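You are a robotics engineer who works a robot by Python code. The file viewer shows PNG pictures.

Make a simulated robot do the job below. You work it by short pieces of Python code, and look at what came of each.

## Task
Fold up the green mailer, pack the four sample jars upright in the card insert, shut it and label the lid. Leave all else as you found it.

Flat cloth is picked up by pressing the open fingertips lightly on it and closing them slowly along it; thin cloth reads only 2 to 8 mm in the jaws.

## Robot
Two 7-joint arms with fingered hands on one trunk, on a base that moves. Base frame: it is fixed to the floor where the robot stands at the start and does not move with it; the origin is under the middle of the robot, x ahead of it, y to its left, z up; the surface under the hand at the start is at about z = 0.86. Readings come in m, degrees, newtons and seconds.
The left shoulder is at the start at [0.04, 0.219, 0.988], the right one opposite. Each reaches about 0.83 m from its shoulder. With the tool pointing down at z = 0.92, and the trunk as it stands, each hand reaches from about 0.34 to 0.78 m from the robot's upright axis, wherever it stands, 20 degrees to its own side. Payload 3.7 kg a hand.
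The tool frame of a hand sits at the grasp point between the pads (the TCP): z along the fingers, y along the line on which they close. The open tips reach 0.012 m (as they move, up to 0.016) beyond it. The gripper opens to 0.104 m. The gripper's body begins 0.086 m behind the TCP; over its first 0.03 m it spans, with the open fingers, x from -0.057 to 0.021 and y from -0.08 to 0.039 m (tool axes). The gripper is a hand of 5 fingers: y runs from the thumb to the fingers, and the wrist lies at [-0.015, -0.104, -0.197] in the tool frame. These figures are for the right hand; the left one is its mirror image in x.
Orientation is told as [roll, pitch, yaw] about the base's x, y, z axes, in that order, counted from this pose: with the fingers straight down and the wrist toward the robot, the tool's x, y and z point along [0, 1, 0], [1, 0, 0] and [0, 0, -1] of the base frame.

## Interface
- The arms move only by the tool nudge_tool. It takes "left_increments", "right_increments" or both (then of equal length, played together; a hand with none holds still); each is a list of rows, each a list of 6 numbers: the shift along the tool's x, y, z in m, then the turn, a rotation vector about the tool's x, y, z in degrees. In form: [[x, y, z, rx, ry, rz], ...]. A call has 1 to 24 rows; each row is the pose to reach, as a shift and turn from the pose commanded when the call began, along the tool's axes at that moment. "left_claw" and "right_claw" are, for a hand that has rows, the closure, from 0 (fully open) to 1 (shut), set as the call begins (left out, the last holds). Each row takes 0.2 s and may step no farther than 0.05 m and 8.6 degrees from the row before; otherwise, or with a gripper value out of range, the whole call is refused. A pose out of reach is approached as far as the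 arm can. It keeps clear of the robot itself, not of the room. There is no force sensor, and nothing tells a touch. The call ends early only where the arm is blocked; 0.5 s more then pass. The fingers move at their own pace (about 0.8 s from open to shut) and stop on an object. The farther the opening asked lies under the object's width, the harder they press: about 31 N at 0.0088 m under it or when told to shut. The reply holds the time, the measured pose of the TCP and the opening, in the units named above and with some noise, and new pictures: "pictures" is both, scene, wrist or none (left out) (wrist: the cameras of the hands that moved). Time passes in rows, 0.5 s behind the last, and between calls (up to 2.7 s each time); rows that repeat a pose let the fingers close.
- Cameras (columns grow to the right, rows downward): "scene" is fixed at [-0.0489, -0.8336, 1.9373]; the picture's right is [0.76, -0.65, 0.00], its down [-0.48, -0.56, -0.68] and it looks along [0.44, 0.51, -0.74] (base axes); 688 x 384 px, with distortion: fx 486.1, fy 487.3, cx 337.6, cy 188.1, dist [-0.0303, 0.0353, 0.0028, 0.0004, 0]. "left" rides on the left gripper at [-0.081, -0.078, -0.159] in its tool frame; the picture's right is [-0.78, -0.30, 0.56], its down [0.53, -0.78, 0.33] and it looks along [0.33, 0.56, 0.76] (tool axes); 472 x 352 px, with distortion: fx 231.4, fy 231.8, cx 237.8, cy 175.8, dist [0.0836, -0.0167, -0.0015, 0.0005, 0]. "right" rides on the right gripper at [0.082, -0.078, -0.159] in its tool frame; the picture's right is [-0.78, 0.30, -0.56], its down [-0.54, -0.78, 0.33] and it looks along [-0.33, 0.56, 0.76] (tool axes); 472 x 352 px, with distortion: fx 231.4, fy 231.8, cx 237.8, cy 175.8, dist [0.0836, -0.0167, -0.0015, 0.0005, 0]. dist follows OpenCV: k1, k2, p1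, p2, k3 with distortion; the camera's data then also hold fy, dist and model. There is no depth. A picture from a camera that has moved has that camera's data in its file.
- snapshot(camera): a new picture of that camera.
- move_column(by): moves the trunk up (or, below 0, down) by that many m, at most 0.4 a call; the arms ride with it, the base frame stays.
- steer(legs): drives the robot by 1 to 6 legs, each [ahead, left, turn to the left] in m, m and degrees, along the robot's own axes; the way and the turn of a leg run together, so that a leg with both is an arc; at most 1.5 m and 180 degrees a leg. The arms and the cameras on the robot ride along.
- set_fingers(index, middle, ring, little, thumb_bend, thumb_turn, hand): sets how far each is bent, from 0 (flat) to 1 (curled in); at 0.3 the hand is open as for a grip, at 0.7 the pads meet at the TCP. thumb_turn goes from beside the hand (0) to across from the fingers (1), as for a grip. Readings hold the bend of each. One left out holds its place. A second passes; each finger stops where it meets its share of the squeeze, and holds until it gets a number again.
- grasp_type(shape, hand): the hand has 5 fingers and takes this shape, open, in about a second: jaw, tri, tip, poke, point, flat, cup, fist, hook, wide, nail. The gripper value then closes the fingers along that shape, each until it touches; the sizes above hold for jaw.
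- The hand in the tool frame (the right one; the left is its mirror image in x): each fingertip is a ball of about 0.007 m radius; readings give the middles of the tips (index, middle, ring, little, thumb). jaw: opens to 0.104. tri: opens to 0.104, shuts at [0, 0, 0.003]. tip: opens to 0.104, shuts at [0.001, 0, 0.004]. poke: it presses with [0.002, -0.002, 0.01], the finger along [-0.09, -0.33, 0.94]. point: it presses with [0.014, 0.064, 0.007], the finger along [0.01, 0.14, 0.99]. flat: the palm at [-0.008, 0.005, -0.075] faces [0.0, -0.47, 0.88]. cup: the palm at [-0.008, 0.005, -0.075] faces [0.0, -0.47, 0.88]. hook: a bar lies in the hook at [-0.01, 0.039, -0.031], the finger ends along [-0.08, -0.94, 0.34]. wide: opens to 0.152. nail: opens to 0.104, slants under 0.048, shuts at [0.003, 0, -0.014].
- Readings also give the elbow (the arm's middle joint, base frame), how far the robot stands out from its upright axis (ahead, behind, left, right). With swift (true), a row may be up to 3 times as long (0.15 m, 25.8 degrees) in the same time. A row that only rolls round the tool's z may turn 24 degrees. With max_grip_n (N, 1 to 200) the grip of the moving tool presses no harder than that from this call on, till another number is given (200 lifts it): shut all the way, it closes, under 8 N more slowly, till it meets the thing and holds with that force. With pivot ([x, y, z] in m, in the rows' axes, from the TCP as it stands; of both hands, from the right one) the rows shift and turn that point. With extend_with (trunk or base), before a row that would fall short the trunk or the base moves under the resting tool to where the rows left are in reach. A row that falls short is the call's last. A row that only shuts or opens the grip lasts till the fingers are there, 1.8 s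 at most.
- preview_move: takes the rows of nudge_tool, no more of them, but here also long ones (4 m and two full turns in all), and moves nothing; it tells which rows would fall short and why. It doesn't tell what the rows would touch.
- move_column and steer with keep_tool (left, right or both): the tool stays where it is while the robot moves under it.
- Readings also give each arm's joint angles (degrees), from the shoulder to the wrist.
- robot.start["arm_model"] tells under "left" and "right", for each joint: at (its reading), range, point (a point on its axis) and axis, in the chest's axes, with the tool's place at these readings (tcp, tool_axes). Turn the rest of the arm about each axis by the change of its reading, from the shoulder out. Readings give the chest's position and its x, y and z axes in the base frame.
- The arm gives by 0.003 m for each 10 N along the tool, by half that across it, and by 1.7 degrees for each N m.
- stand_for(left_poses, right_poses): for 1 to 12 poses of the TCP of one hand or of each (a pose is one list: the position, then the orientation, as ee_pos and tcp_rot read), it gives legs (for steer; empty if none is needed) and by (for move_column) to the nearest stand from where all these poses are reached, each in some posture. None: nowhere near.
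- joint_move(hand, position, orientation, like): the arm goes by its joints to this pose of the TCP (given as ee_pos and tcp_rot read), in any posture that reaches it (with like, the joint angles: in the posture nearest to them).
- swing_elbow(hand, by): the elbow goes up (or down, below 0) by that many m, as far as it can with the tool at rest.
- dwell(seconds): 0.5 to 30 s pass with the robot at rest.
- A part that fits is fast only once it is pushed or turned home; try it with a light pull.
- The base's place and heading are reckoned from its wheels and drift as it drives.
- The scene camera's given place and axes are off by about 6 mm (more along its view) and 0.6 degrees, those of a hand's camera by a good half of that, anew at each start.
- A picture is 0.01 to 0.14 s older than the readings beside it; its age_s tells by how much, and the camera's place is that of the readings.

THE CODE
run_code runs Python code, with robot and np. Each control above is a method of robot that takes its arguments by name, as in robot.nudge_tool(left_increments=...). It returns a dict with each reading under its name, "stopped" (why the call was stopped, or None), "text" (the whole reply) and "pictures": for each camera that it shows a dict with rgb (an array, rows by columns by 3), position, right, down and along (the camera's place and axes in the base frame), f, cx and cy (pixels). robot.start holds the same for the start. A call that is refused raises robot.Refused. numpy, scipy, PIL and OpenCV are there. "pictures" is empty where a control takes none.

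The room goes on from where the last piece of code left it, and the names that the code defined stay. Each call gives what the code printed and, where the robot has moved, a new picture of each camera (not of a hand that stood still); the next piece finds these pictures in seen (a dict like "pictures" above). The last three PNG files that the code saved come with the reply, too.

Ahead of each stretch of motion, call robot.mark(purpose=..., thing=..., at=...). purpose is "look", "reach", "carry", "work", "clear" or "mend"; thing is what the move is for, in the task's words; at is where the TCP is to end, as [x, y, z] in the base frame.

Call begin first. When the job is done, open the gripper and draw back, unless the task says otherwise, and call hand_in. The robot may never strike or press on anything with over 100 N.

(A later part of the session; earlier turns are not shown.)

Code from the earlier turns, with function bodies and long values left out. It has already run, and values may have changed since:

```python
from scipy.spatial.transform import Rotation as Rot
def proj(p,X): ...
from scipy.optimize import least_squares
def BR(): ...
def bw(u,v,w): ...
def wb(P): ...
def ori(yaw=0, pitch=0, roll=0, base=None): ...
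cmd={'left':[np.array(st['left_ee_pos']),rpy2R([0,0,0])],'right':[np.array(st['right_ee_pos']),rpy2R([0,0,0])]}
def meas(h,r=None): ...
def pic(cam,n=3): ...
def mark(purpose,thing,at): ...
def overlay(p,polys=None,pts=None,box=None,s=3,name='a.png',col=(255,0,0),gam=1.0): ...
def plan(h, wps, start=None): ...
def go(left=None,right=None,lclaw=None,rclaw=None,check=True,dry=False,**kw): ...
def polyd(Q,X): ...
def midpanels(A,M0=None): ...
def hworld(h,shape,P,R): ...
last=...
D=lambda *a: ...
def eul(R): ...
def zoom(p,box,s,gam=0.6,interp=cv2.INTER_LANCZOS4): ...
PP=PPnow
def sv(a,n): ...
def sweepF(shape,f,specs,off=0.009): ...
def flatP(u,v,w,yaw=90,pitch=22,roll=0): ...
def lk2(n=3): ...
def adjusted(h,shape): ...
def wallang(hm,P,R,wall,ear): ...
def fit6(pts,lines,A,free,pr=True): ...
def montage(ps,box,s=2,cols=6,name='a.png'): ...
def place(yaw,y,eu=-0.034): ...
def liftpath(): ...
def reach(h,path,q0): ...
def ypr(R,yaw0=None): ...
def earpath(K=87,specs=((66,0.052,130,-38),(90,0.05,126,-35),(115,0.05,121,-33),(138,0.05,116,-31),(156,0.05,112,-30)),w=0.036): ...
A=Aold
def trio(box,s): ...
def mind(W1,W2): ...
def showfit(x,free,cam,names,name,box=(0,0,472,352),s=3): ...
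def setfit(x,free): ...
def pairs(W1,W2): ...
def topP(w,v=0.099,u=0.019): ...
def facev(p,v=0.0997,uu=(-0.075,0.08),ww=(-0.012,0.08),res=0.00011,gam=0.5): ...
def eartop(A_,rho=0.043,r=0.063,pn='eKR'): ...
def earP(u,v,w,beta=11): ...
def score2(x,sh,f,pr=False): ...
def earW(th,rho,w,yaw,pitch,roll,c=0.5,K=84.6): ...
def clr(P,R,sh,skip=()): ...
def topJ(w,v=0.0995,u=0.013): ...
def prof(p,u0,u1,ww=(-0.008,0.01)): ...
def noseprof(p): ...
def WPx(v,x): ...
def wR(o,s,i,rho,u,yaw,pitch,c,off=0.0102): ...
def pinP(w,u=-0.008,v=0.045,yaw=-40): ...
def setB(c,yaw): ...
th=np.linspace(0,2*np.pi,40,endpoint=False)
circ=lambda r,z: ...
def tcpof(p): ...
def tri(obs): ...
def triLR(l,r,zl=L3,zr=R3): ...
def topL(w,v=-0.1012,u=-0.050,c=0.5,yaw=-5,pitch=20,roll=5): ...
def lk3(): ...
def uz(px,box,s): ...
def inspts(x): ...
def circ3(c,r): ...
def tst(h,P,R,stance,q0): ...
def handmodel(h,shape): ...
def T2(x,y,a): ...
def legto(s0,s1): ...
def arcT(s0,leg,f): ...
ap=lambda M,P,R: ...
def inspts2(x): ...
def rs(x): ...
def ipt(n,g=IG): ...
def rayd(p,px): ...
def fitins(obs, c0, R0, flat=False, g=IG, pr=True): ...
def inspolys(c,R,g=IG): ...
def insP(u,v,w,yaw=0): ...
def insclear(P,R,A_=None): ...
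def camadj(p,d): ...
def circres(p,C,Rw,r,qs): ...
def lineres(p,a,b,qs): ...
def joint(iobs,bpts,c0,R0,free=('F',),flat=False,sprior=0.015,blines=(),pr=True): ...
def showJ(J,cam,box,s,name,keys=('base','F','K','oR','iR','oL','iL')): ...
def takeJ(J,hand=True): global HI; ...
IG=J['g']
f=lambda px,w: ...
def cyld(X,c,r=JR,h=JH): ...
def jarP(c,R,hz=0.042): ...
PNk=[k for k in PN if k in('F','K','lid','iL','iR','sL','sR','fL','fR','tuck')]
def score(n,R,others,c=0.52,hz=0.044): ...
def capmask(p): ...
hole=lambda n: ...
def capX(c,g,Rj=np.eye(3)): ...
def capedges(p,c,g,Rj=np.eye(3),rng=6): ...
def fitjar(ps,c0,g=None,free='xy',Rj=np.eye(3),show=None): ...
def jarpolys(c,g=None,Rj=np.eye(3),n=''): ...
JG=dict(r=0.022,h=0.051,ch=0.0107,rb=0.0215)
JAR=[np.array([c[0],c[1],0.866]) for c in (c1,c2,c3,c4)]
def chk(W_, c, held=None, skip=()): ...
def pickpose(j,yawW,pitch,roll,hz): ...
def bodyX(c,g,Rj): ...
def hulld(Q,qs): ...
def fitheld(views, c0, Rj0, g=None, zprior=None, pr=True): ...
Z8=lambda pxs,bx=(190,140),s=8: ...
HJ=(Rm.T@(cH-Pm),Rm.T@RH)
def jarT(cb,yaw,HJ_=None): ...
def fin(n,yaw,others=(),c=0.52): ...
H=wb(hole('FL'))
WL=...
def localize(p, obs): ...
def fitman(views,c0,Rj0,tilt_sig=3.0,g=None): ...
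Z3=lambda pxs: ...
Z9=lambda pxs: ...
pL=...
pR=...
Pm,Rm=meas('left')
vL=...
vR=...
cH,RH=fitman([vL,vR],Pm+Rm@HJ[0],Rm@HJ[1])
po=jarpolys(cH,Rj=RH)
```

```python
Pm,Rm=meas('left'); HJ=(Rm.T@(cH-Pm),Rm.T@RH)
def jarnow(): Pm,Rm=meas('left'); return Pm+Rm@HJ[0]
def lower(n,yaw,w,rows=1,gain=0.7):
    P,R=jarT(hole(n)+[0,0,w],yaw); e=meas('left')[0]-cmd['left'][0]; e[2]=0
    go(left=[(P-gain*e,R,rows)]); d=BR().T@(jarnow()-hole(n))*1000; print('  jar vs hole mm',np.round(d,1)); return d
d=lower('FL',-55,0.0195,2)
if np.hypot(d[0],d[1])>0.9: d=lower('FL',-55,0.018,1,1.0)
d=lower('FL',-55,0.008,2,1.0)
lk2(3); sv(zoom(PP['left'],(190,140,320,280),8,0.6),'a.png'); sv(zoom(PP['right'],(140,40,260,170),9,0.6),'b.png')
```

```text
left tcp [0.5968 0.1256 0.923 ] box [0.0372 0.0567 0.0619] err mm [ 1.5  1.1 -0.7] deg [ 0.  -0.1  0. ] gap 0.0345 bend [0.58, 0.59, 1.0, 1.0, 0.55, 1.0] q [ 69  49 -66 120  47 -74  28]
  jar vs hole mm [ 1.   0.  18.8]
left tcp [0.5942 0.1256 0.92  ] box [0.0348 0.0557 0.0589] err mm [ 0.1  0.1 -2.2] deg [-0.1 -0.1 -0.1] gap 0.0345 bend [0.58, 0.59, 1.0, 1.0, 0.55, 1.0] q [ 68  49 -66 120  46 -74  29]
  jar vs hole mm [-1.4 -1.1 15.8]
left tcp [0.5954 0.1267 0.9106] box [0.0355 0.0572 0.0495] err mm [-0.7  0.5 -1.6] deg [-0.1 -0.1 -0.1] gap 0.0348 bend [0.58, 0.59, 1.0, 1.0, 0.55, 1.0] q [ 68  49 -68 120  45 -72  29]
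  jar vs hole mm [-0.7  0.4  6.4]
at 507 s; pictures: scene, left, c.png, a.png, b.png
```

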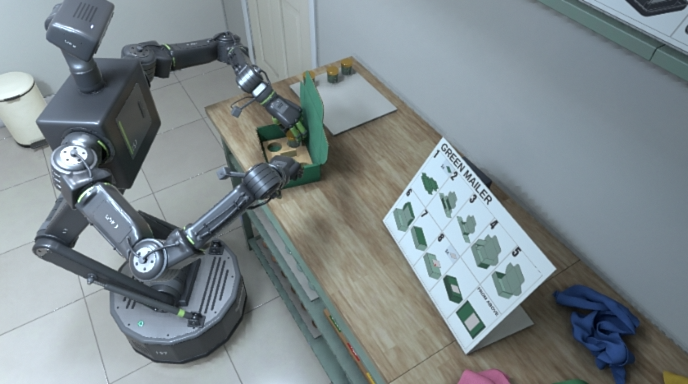

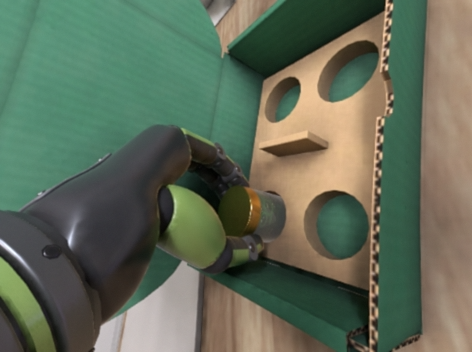

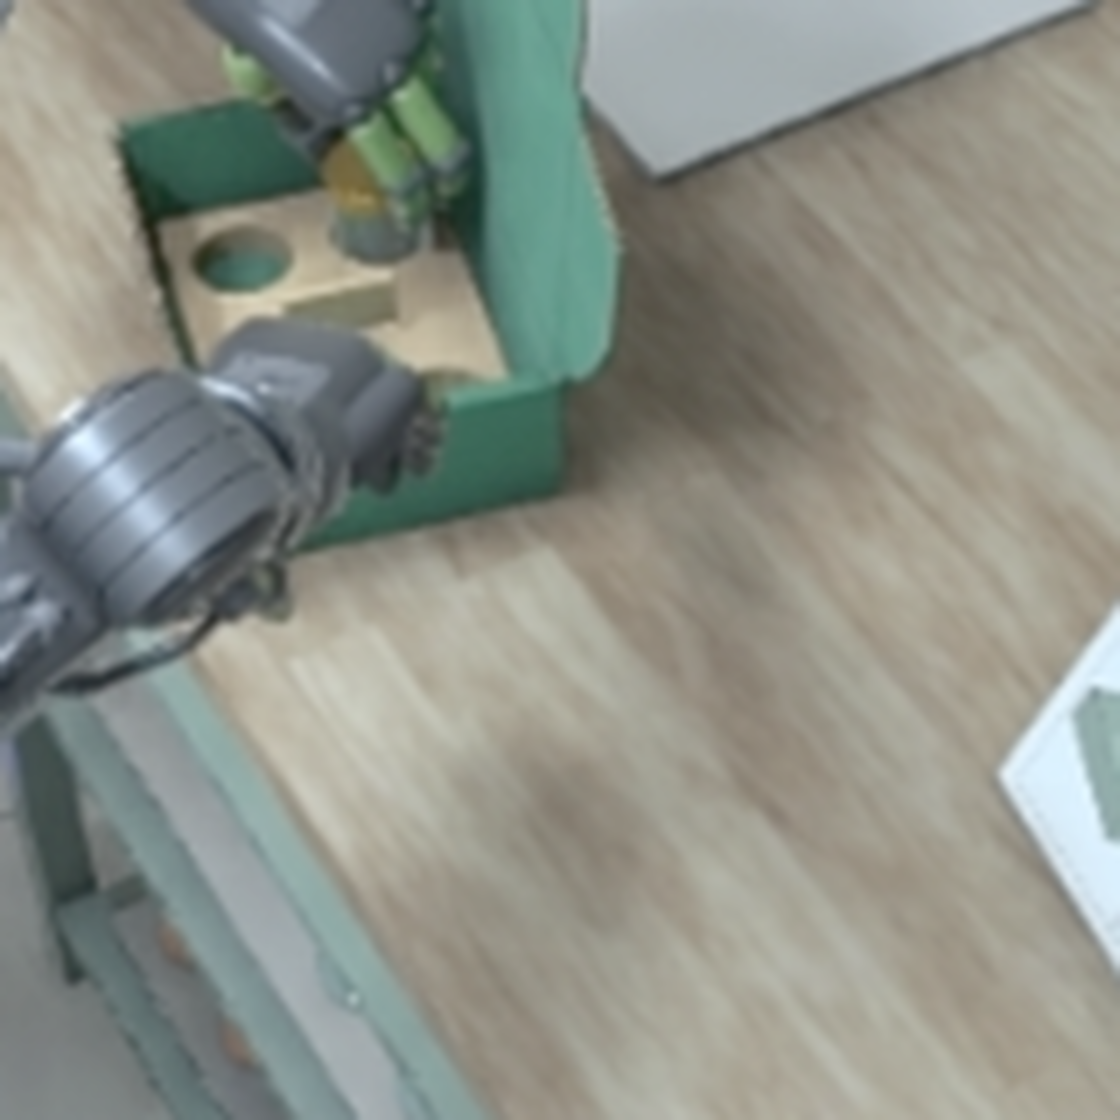

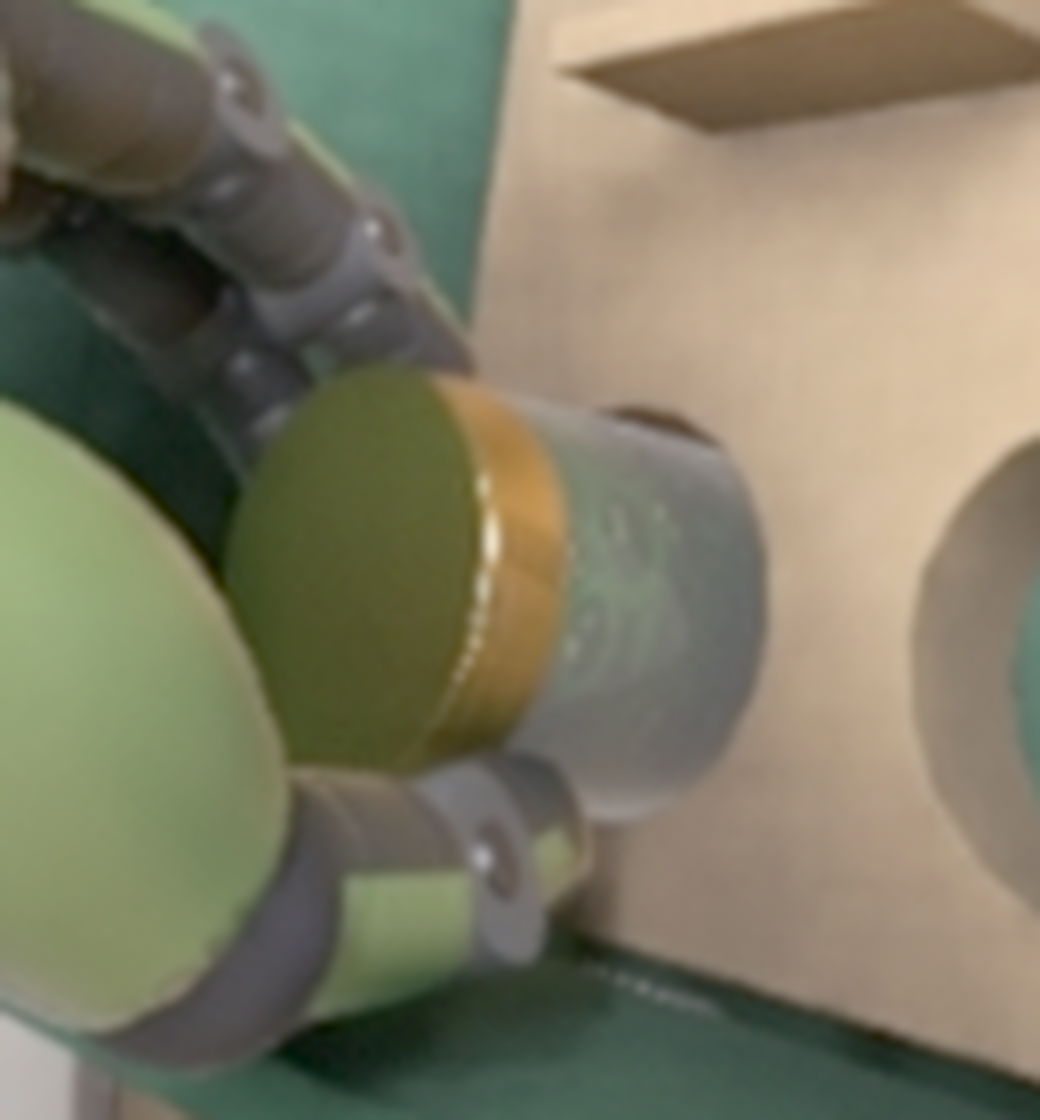

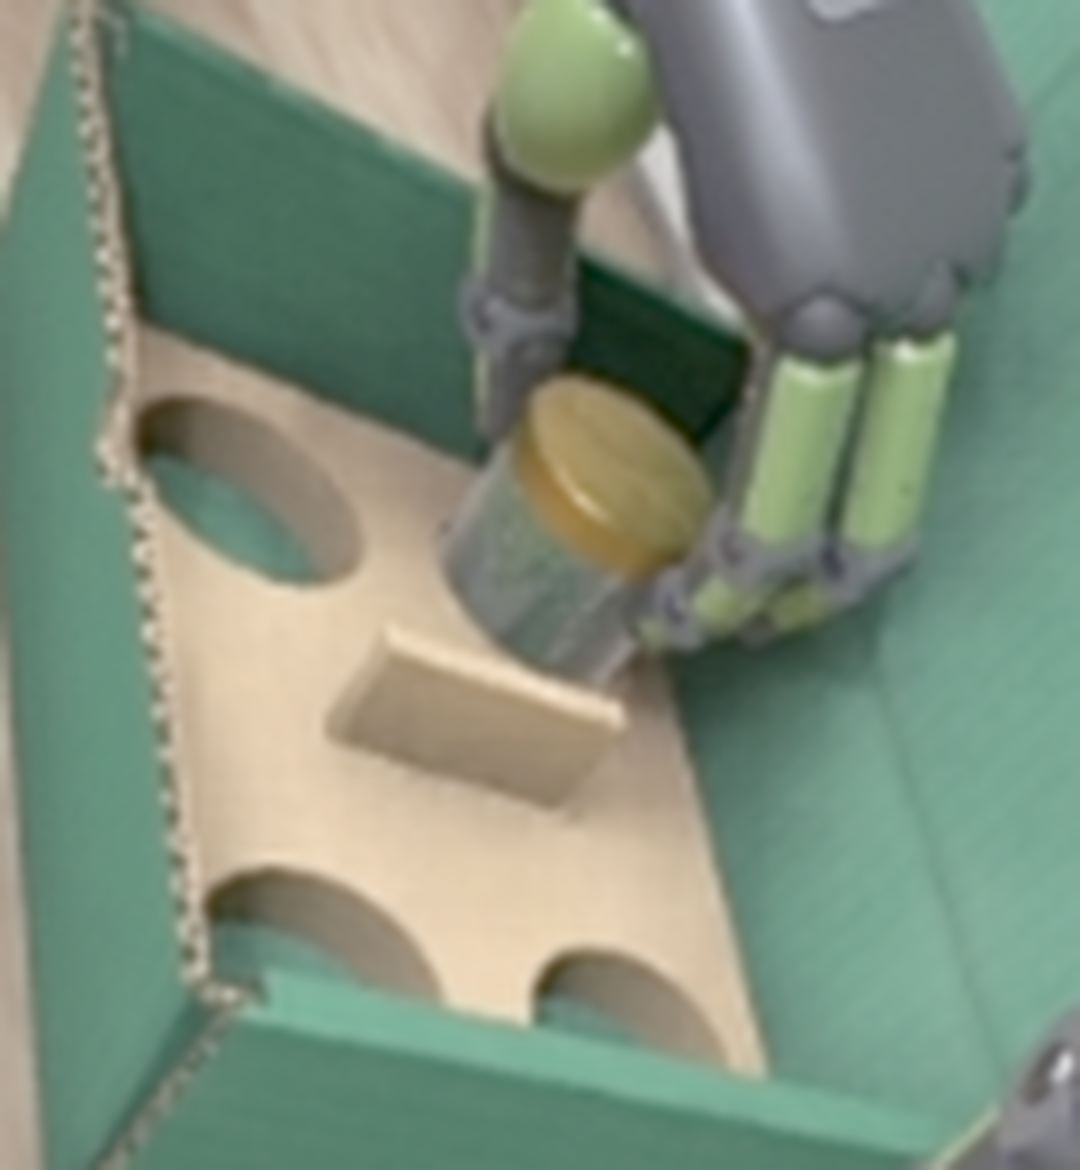

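```python
def setdown(n,yaw):
    d=BR().T@(jarnow()-hole(n)); P0,R0_=cmd['left']; P=P0-[0,0,d[2]+0.0005]
    go(left=[(P,R0_,2)]); print('  jar vs hole mm',np.round(BR().T@(jarnow()-hole(n))*1000,1))
    mark('clear','sample jar',P+[0,0,0.06])
    go(left=[(P,R0_,1)],lclaw=0.54); print(last['left_fingertips'])
setdown('FL',-55); PLACED={'FL':hole('FL')}
def chk(W_,c,held=None,skip=()):
    out=[]; q=last['left_joint angles']; pl=plan('left',W_); PN=midpanels(A); Wr=hworld('right',0.6,*meas('right'))
    for P,R in pl:
        W1=hworld('left',('tri',c),P,R); X=np.vstack(list(W1.values()))
        if held is not None:
            cj=P+R@held[0]; Rj=R@held[1]; X=np.vstack([X,np.c_[cj+np.c_[0.0215*np.cos(th),0.0215*np.sin(th),np.zeros(len(th))]@Rj.T,np.zeros(len(th))]])
        d=[(float((polyd(PN[k],X[:,:3])-X[:,3]-0.0015).min()),k) for k in PNk]+[(float(cyld(X,cj_).min()),'J%d'%(j+1)) for j,cj_ in enumerate(JAR) if j not in skip]+[(float(cyld(X,cj_).min()),k) for k,cj_ in PLACED.items()]+[(float(mind(W1,Wr))-0.02,'Rhand')]
        m=min(d); out.append('%d%s'%(m[0]*1000,m[1]))
    print(' '.join(out)); print(reach('left',pl,q))
P0,R0_=cmd['left']; u0=wb(P0); e0=eul(R0_); print(u0,e0)
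Pp,Rp=pickpose(2,-42,12,6,0.039); print(np.round(wb(Pp),3),eul(Rp))
W1=[(P0+[0,0,0.022]-R0_[:,1]*0.001,R0_,1),(P0+D(-0.006,0.002,0.05),R0_,1),(bw(0.012,0.105,0.112),ori(-50,8,13),0.045)]
chk(W1,0.54,skip=(3,))
W2=[(bw(0.005,0.18,0.116),ori(-44,9,11),0.045),(bw(0.07,0.265,0.116),ori(-33,11,8),0.045),(bw(0.2,0.34,0.116),ori(-22,12,6),0.045),(Pp+[-0.018,0.008,0.055],Rp,0.045),(Pp+[-0.002,0.001,0.025],Rp,1),(Pp,Rp,2)]
chk(W1+W2,0.40,skip=(3,))
PP['left']=pic('left',3); sv(zoom(PP['left'],(190,140,320,280),8,0.6),'a.png')
```

```text
left tcp [0.5973 0.127  0.9053] box [0.0371 0.0582 0.0442] err mm [1.  1.5 0.1] deg [-0.1 -0.4 -0.1] gap 0.0349 bend [0.59, 0.59, 1.0, 1.0, 0.55, 1.0] q [ 67  49 -68 119  44 -72  29]
  jar vs hole mm [1.1 1.4 1.1]
left tcp [0.5968 0.1258 0.9045] box [0.0371 0.0569 0.0434] err mm [ 1.   0.2 -0.7] deg [-0.  -0.2  0. ] gap 0.0485 bend [0.52, 0.51, 0.96, 0.97, 0.51, 1.0] q [ 67  49 -68 119  44 -72  29]
[[-0.0085, 0.0302, 0.0043], [0.0094, 0.0312, 0.004], [0.0253, -0.0063, -0.0572], [0.0367, -0.0074, -0.0631], [0.0002, -0.0324, 0.0026]]
[0.03612355 0.05667629 0.04414547] [-55.    5.1  16.3]
[0.317 0.392 0.05 ] [-18.1  12.    6. ]
4FL 15lid 19sL 33sL
('24 23 19 15', array([ 82,  62, -73, 129,  56, -71,  37]))
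2sL 11lid 19sL 29lid 36fL 47fL 40fL 47fL 71fL 80J1 61J1 42J1 40J1 40J1 36J2 37J2 12J3 10J3 8J3
('24 23 19 15 12 9 13 17 21 28 36 44 53 60 60 53 44 43 42', array([ 67,  53, -44,  45,  68, -49, -17]))
at 509 s; pictures: scene, left, a.png
```

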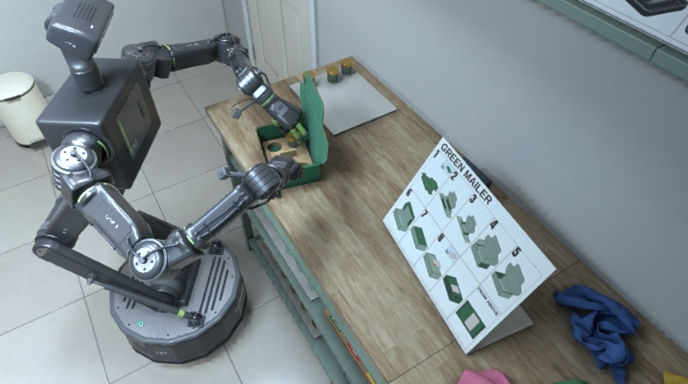

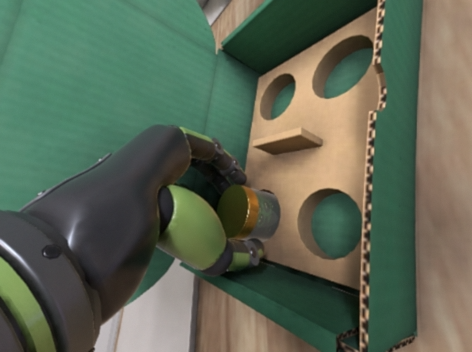

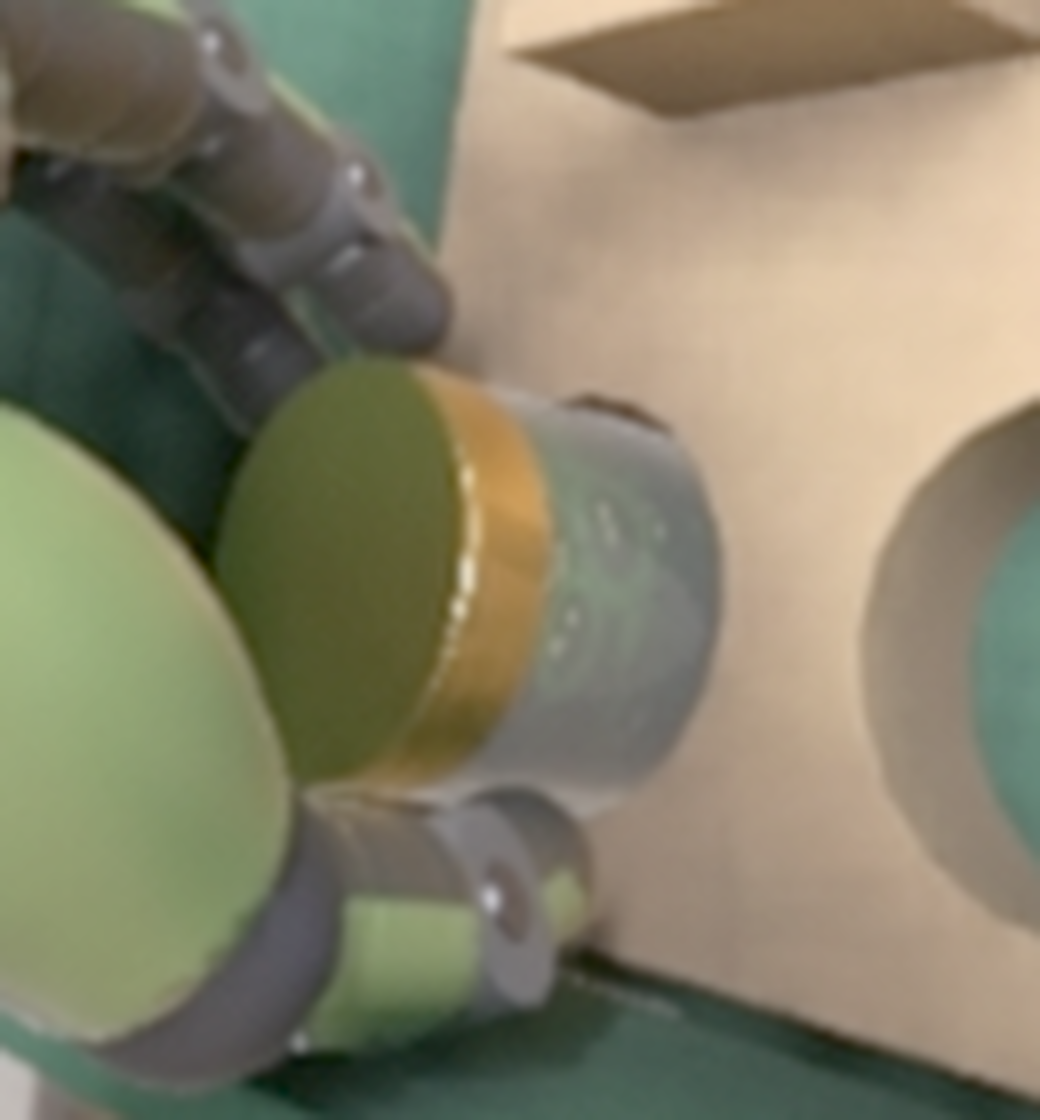

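```python
def pick(j,Wway,yawW,pitch,roll,hz=0.039,to=None):
    global HJ
    Pp,Rp=pickpose(j,yawW,pitch,roll,hz)
    mark('reach','sample jar',Pp)
    go(left=Wway+[(Pp+[-0.006,0.003,0.042],Rp,0.045)])
    PP['left']=pic('left',3); c_,_=fitjar([PP['left']],JAR[j])
    if np.linalg.norm(c_-JAR[j])<0.008: JAR[j]=c_
    Pp,Rp=pickpose(j,yawW,pitch,roll,hz)
    go(left=[(Pp+[0,0,0.024],Rp,1),(Pp,Rp,2)],lclaw=0.40)
    go(left=[(Pp,Rp,1)],lclaw=1.0,max_grip_n=12); print(last['left_fingertips'])
    PP['left']=pic('left',3); cj,_=fitjar([PP['left']],JAR[j]); Pm,Rm=meas('left'); HJ=(Rm.T@(cj-Pm),Rm.T)
    overlay(PP['left'],jarpolys(cj),box=(190,140,320,280),s=8,name='a.png',gam=0.7)
    return Pp,Rp
def lift(Pp,Rp,to):
    mark('carry','sample jar',hole(to)+[0,0,0.045])
    go(left=[(Pp+[0,0,0.012],Rp,1),(Pp+[-0.002,0,0.045],Rp,1),(Pp+[-0.02,0.0,0.082],Rp,1)]); print(last['left_fingertips'])
    PP['left']=pic('left',5); Pm,Rm=meas('left')
    overlay(PP['left'],jarpolys(Pm+Rm@HJ[0],Rj=Rm@HJ[1]),box=(190,140,320,280),s=8,name='b.png',gam=0.7)
Pp,Rp=pick(2,W1+W2[:3],-42,12,6)
```

```text
left tcp [0.9827 0.322  0.9511] box [0.3103 0.3927 0.09  ] err mm [-0.3 -0.1 -1.9] deg [-0.2  0.1 -0. ] gap 0.0485 bend [0.52, 0.51, 0.95, 0.96, 0.51, 1.0] q [ 73  58 -53  51  72 -52 -11]
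jar [0.9894 0.316  0.866 ] {'r': 0.022, 'h': 0.051, 'ch': 0.0107, 'rb': 0.0215} n [76] rms 0.55
left tcp [0.9877 0.3171 0.9096] box [0.3169 0.3903 0.0485] err mm [-0.5  0.8 -1.4] deg [-0.1 -0.2  0. ] gap 0.0604 bend [0.46, 0.46, 0.95, 0.96, 0.47, 1.0] q [ 70  56 -56  47  74 -46 -13]
left tcp [0.9874 0.3169 0.9096] box [0.3167 0.39   0.0485] err mm [-0.7  0.5 -1.4] deg [-0.1 -0.2  0. ] gap 0.0365 bend [0.56, 0.57, 0.98, 0.99, 0.55, 1.0] q [ 70  56 -56  47  74 -46 -13]
[[-0.0081, 0.0253, 0.0043], [0.0094, 0.0257, 0.0044], [0.0249, -0.0069, -0.0587], [0.0346, -0.0075, -0.0656], [-0.0004, -0.0274, 0.0037]]
jar [0.9895 0.3155 0.866 ] {'r': 0.022, 'h': 0.051, 'ch': 0.0107, 'rb': 0.0215} n [64] rms 0.63
at 516 s; pictures: scene, left, a.png
```

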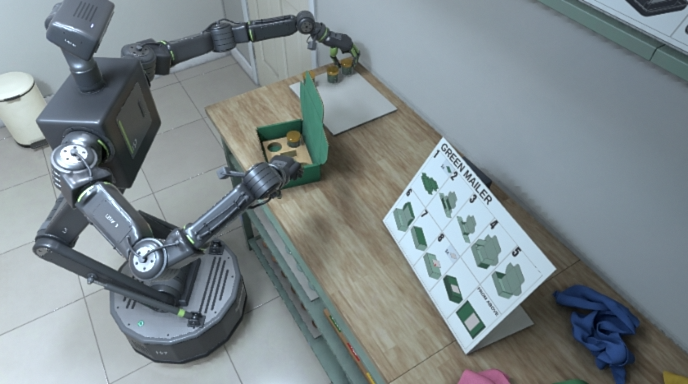

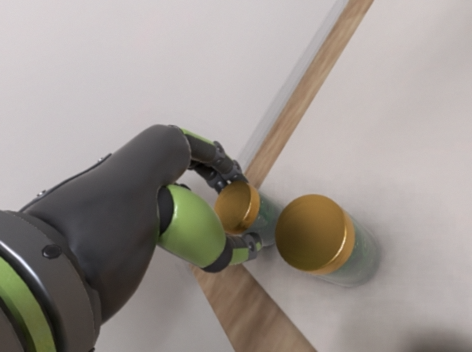

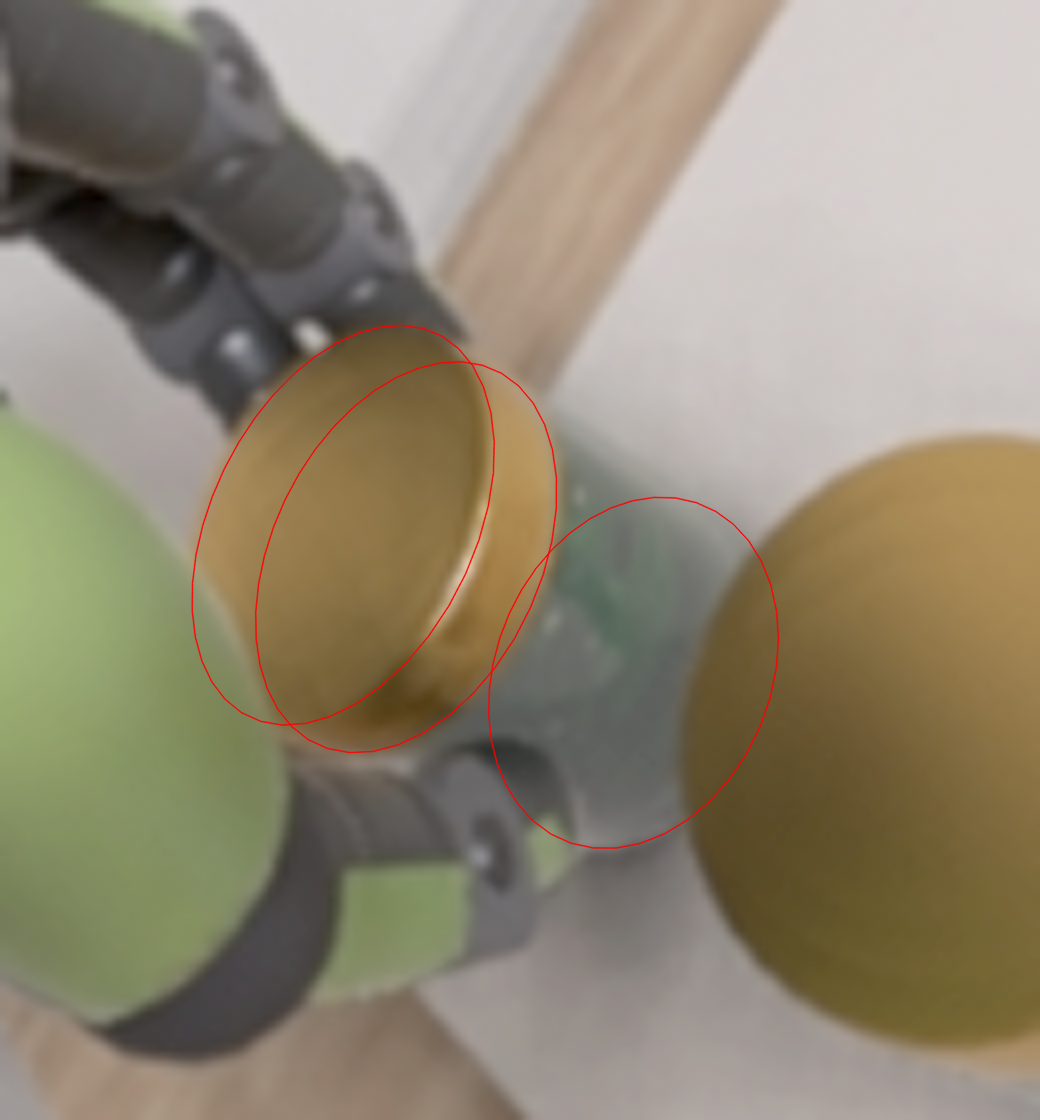

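```python
c_,_=fitjar([PP['left']],JAR[1]); JAR[1]=(JAR[1]+c_)/2
lift(Pp,Rp,'FR')
```

```text
jar [0.9157 0.3115 0.866 ] {'r': 0.022, 'h': 0.051, 'ch': 0.0107, 'rb': 0.0215} n [71] rms 0.84
left tcp [0.9693 0.3157 0.9908] box [0.3006 0.3815 0.1297] err mm [ 1.5  0.2 -2.2] deg [ 0.  -0.2  0.2] gap 0.0361 bend [0.57, 0.57, 1.0, 1.0, 0.55, 1.0] q [ 77  60 -55  57  69 -56  -6]
[[-0.0081, 0.0253, 0.0043], [0.0092, 0.0248, 0.0038], [0.0253, -0.0056, -0.0644], [0.0361, -0.005, -0.0709], [-0.0004, -0.0274, 0.0037]]
at 517 s; pictures: scene, left, b.png
```

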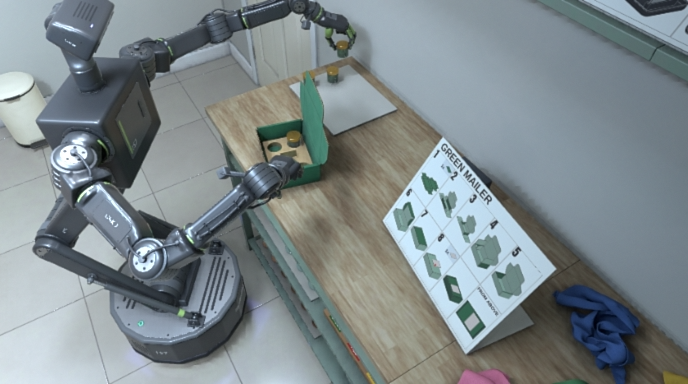

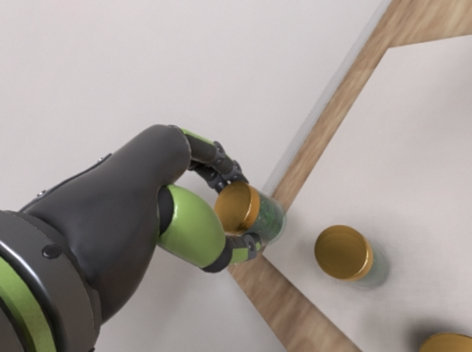

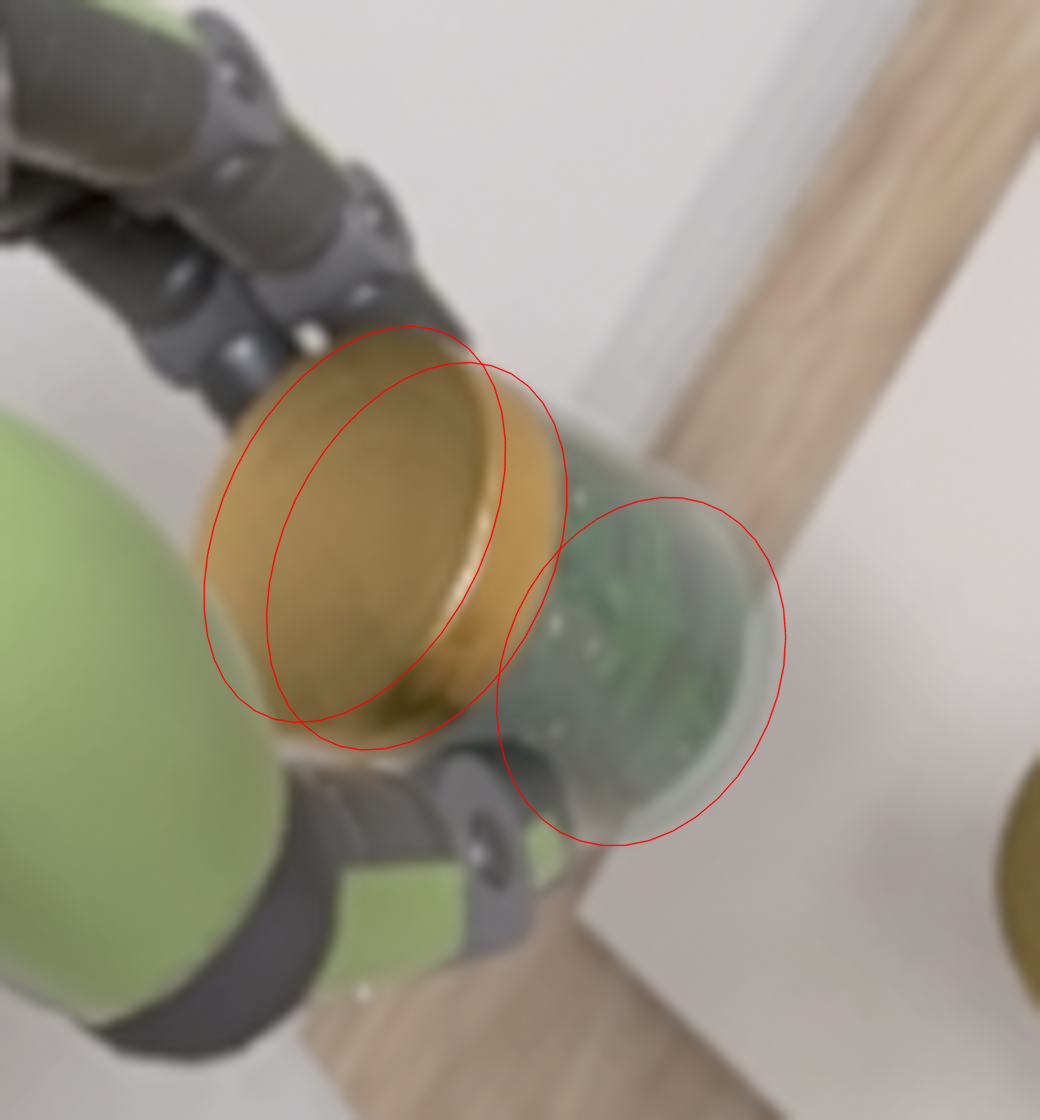

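```python
c_,_=fitjar([PP['left']],JAR[1]); JAR[1]=(JAR[1]+c_)/2
print([(y_,fin('FR',y_,c=0.54)[0]) for y_ in range(-55,-29,5)])
H=wb(hole('FR'))
WL=[(*jarT(bw(0.19,0.325,0.088),-25),0.045),(*jarT(bw(0.08,0.25,0.088),-34),0.045),(*jarT(bw(0.005,0.16,0.090),-41),0.045),(*jarT(bw(0.0,0.02,0.086),-43),0.045),(*jarT(bw(H[0]-0.008,H[1]+0.012,0.066),-43),0.04),(*jarT(bw(H[0]-0.001,H[1]+0.001,0.026),-43),2)]
chk(WL,0.62,held=HJ,skip=(2,3))
mark('carry','sample jar',jarT(hole('FR'),-43)[0])
go(left=WL)
def lkj():
    PP['left']=pic('left',6);PP['right']=pic('right',6)
    sv(zoom(PP['left'],(190,140,320,280),8,0.6),'a.png'); sv(zoom(PP['left'],(0,0,472,352),3,0.7),'b.png'); sv(zoom(PP['right'],(140,60,260,180),9,0.6),'c.png')
lkj(); print(last['left_fingertips'])
```

```text
jar [0.9164 0.3101 0.866 ] {'r': 0.022, 'h': 0.051, 'ch': 0.0107, 'rb': 0.0215} n [73] rms 0.22
[(-55, (1.6, 'lid')), (-50, (2.7, 'lid')), (-45, (4.1, 'lid')), (-40, (4.8, 'K')), (-35, (4.1, 'K')), (-30, (3.6, 'K'))]
32J2 32J2 32J1 34J1 59J1 60fL 38fL 39fL 37sL 21sL 19sL 30sL 36FL 32lid 19lid 13lid 8lid
('57 57 50 40 32 23 18 13 9 10 12 15 18 24 31 33 34', array([ 80,  33, -81, 109,  40, -72,  56]))
left tcp [0.544  0.0229 0.9297] box [ 0.0306 -0.0585  0.0686] err mm [-0.2 -1.2 -1. ] deg [ 0.1  0.1 -0.2] gap 0.0362 bend [0.57, 0.58, 1.0, 1.0, 0.56, 1.0] q [ 71  31 -70 110  36 -77  50]
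[[-0.0081, 0.0253, 0.0043], [0.0098, 0.023, 0.003], [0.0253, -0.0056, -0.0644], [0.0366, -0.0055, -0.0701], [0.0012, -0.0262, 0.003]]
at 521 s; pictures: scene, left, a.png, b.png, c.png
```

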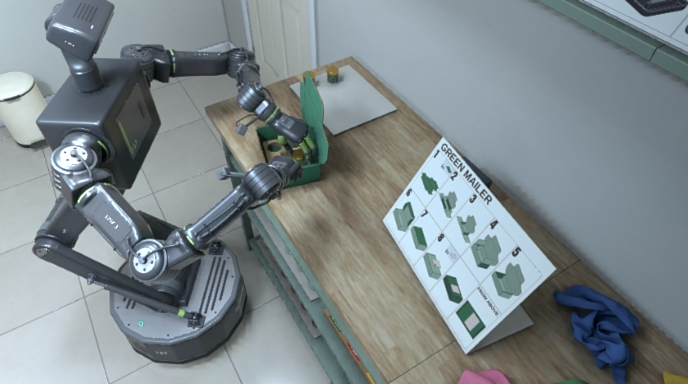

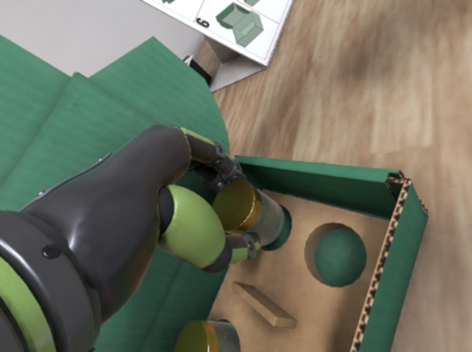

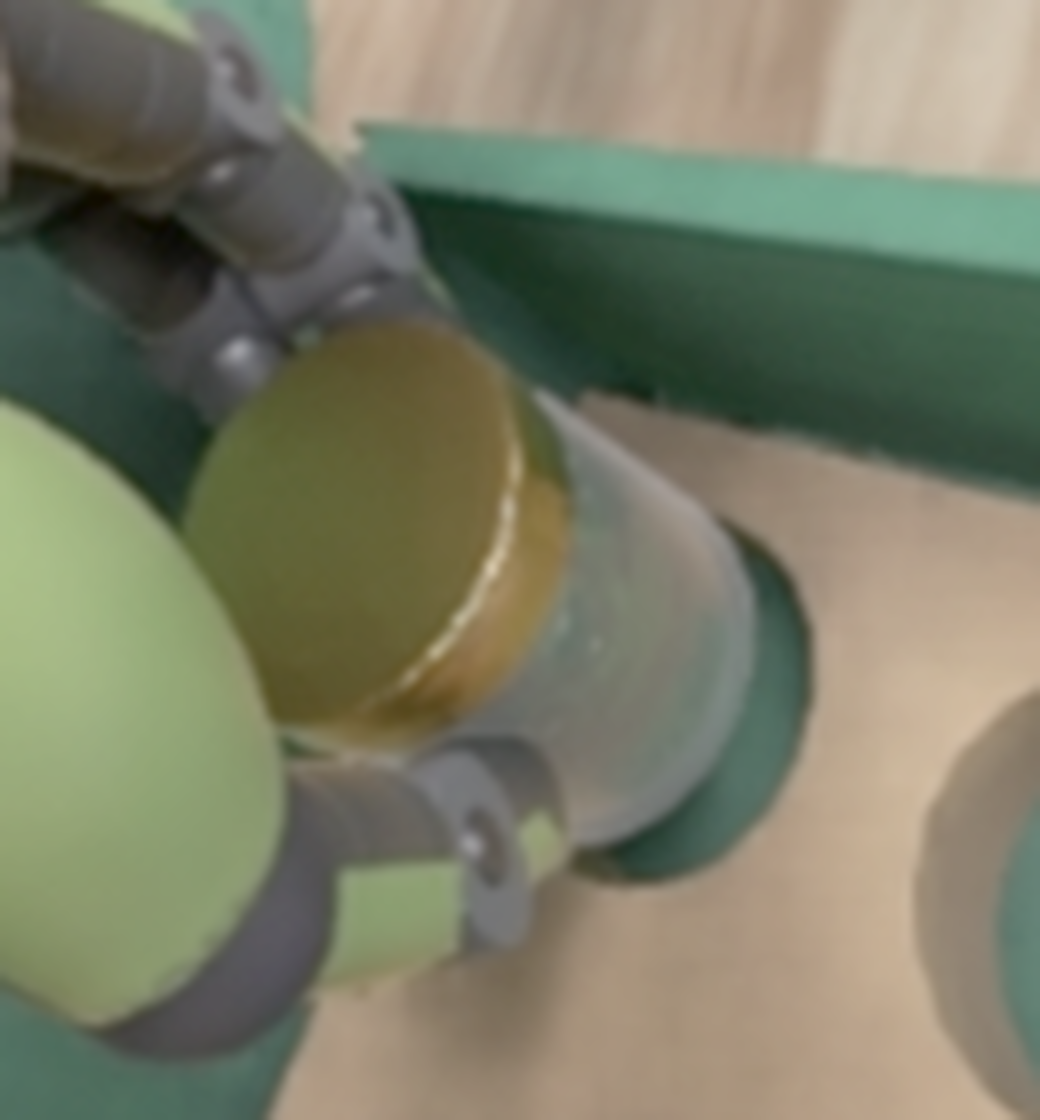

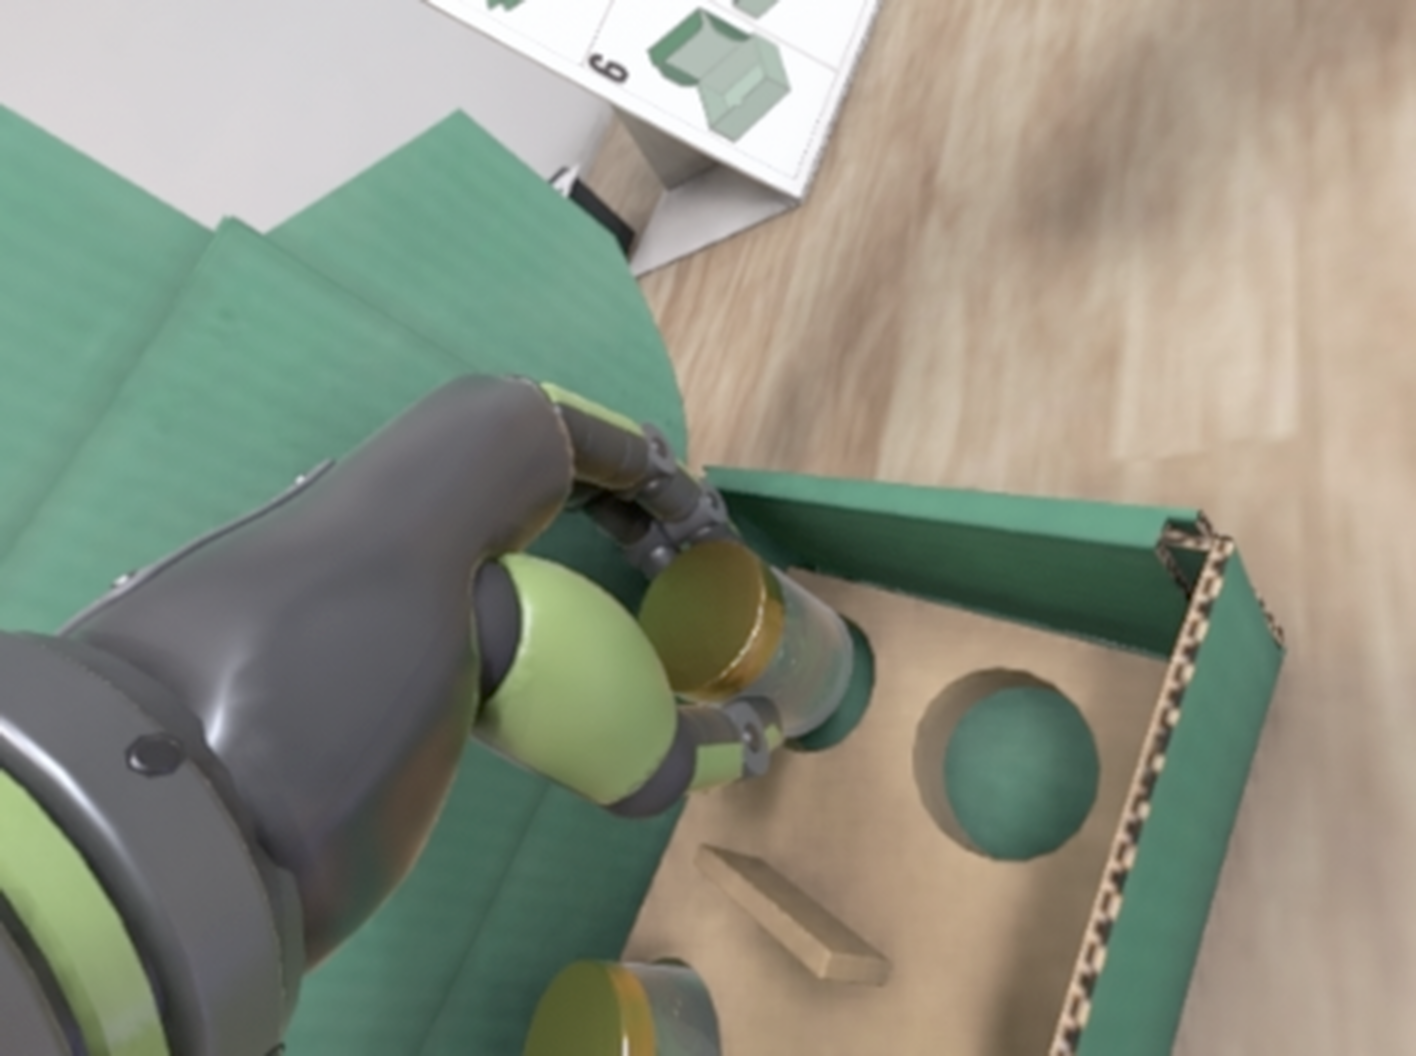

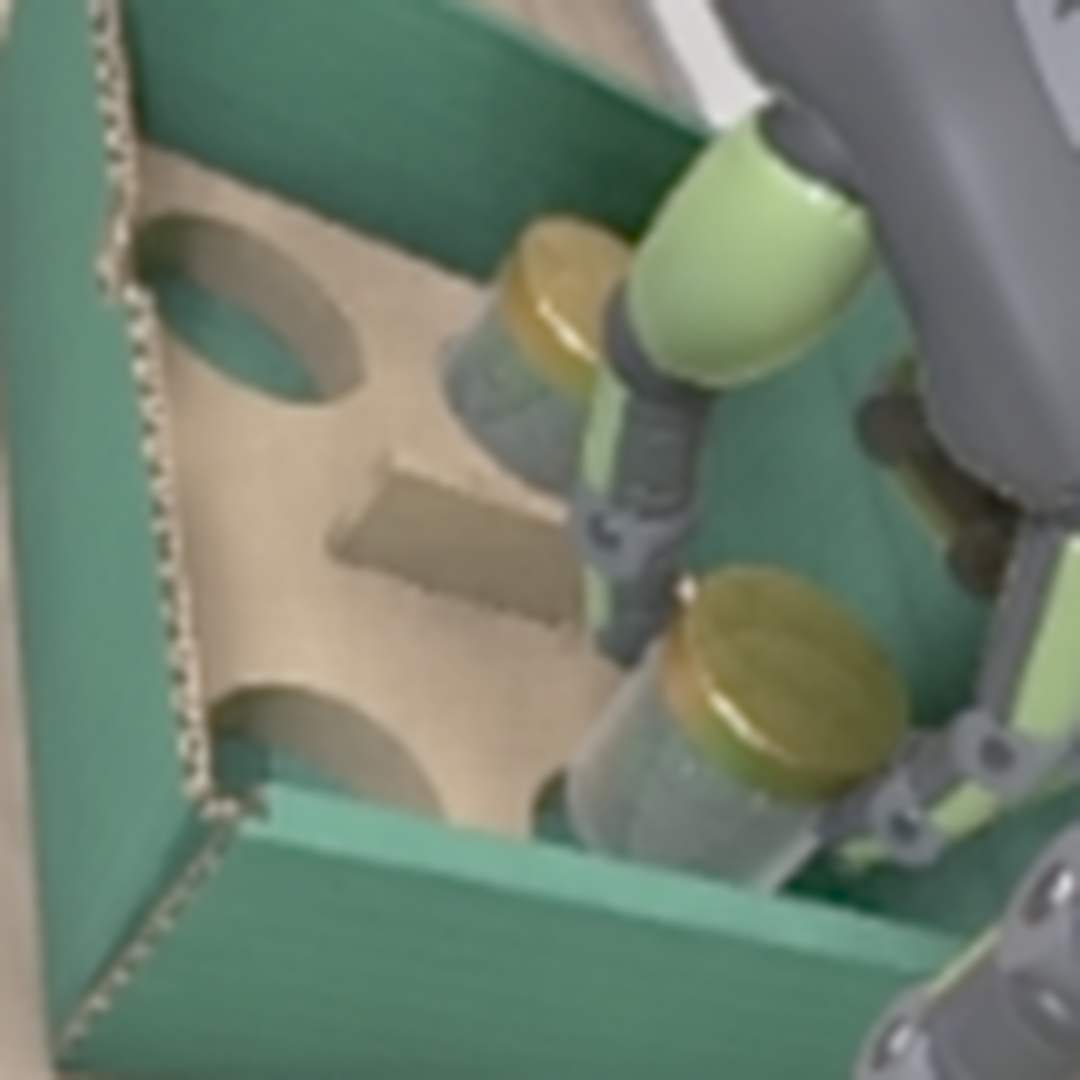

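```python
JG['rb']=0.022
Z9=lambda pxs:Z8(pxs,(140,60),9)
pL=localize(PP['left'],[('FR',Z8([(722,517),(785,570),(813,670),(790,770),(720,858),(640,885),(585,872)])),('NR',Z3([(913,750),(1000,667),(1100,765),(1010,862),(945,835)]))])
pR=localize(PP['right'],[('FL',Z9([(442,365),(480,445),(550,490)])),('NL',Z9([(138,228),(185,213),(364,365),(310,405)])),('NR',Z9([(275,683),(212,712),(442,808)])),('FR',Z9([(531,820),(562,768)]))])
Pm,Rm=meas('left'); print('expected',np.round(wb(Pm+Rm@HJ[0]),4),'hole',np.round(wb(hole('FR')),4))
vL=(pL,Z8([(400,320),(300,352),(215,430),(182,525),(480,345),(560,450),(572,540),(540,630),(470,715),(380,750)]),Z8([(545,393),(640,457),(720,520),(752,590),(752,680),(700,785),(630,835),(580,848)]))
vR=(pR,Z9([(745,565),(690,595),(663,665),(720,765),(800,803),(880,770),(908,705),(850,605)]),Z9([(655,645),(580,755),(565,800),(590,850),(815,850),(775,888)]))
fitman([vL],Pm+Rm@HJ[0],Rm@HJ[1],6)
cH,RH=fitman([vL,vR],Pm+Rm@HJ[0],Rm@HJ[1],6)
HJ=(Rm.T@(cH-Pm),Rm.T@RH); print(eul(jarT(hole('FR'),-43)[1]),[(y_,fin('FR',y_,c=0.54)[0],fin('FR',y_,c=0.63)[0]) for y_ in range(-55,-29,5)])
po=jarpolys(cH,Rj=RH); po['h']=circ3(hole('FR')+[0,0,IG['t']],IG['r'])
overlay(pL,po,box=(190,140,320,280),s=8,name='a.png',gam=0.6); overlay(pR,po,box=(180,110,260,180),s=12,name='b.png',gam=0.6)
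```

```text
cam [ 0.3 -1.7 -3.5] [-0.06  0.04  0.05] rms 0.36
cam [-0.2 -0.8 -0. ] [-0.05  0.06 -0.02] rms 0.3
expected [ 0.0326 -0.0599  0.025 ] hole [ 0.0339 -0.0598  0.    ]
bottom [ 0.0324 -0.0604  0.0288] axis [-6.1 -1.1] [-0.4 -0.1  0.8  0.2  0.2 -0.7  0.4  0.2  0.3 -0.6  0.   0.4  0.3 -0.
 -0.2 -0.   0.2  0.3]
bottom [ 0.0322 -0.0604  0.0293] axis [-6.3 -0.8] [-0.4 -0.3  0.6 -0.1  0.3 -0.6  0.4  0.2  0.2 -0.8  0.1  0.4  0.2  0.
 -0.2  0.1  0.3  0.4  0.1  0.1 -0.2  0.  -0.2 -0.2  0.2  0.2 -0.  -0.5
  0.1 -0.7  0.4 -0. ]
[-43.   8.   1.] [(-55, (-13.5, 'lid'), (-13.5, 'lid')), (-50, (-12.5, 'lid'), (-12.5, 'lid')), (-45, (-11.0, 'lid'), (-11.0, 'lid')), (-40, (-9.3, 'lid'), (-9.3, 'lid')), (-35, (-7.2, 'lid'), (-7.2, 'lid')), (-30, (-4.8, 'lid'), (-4.8, 'lid'))]
at 521 s; pictures: a.png, b.png
```

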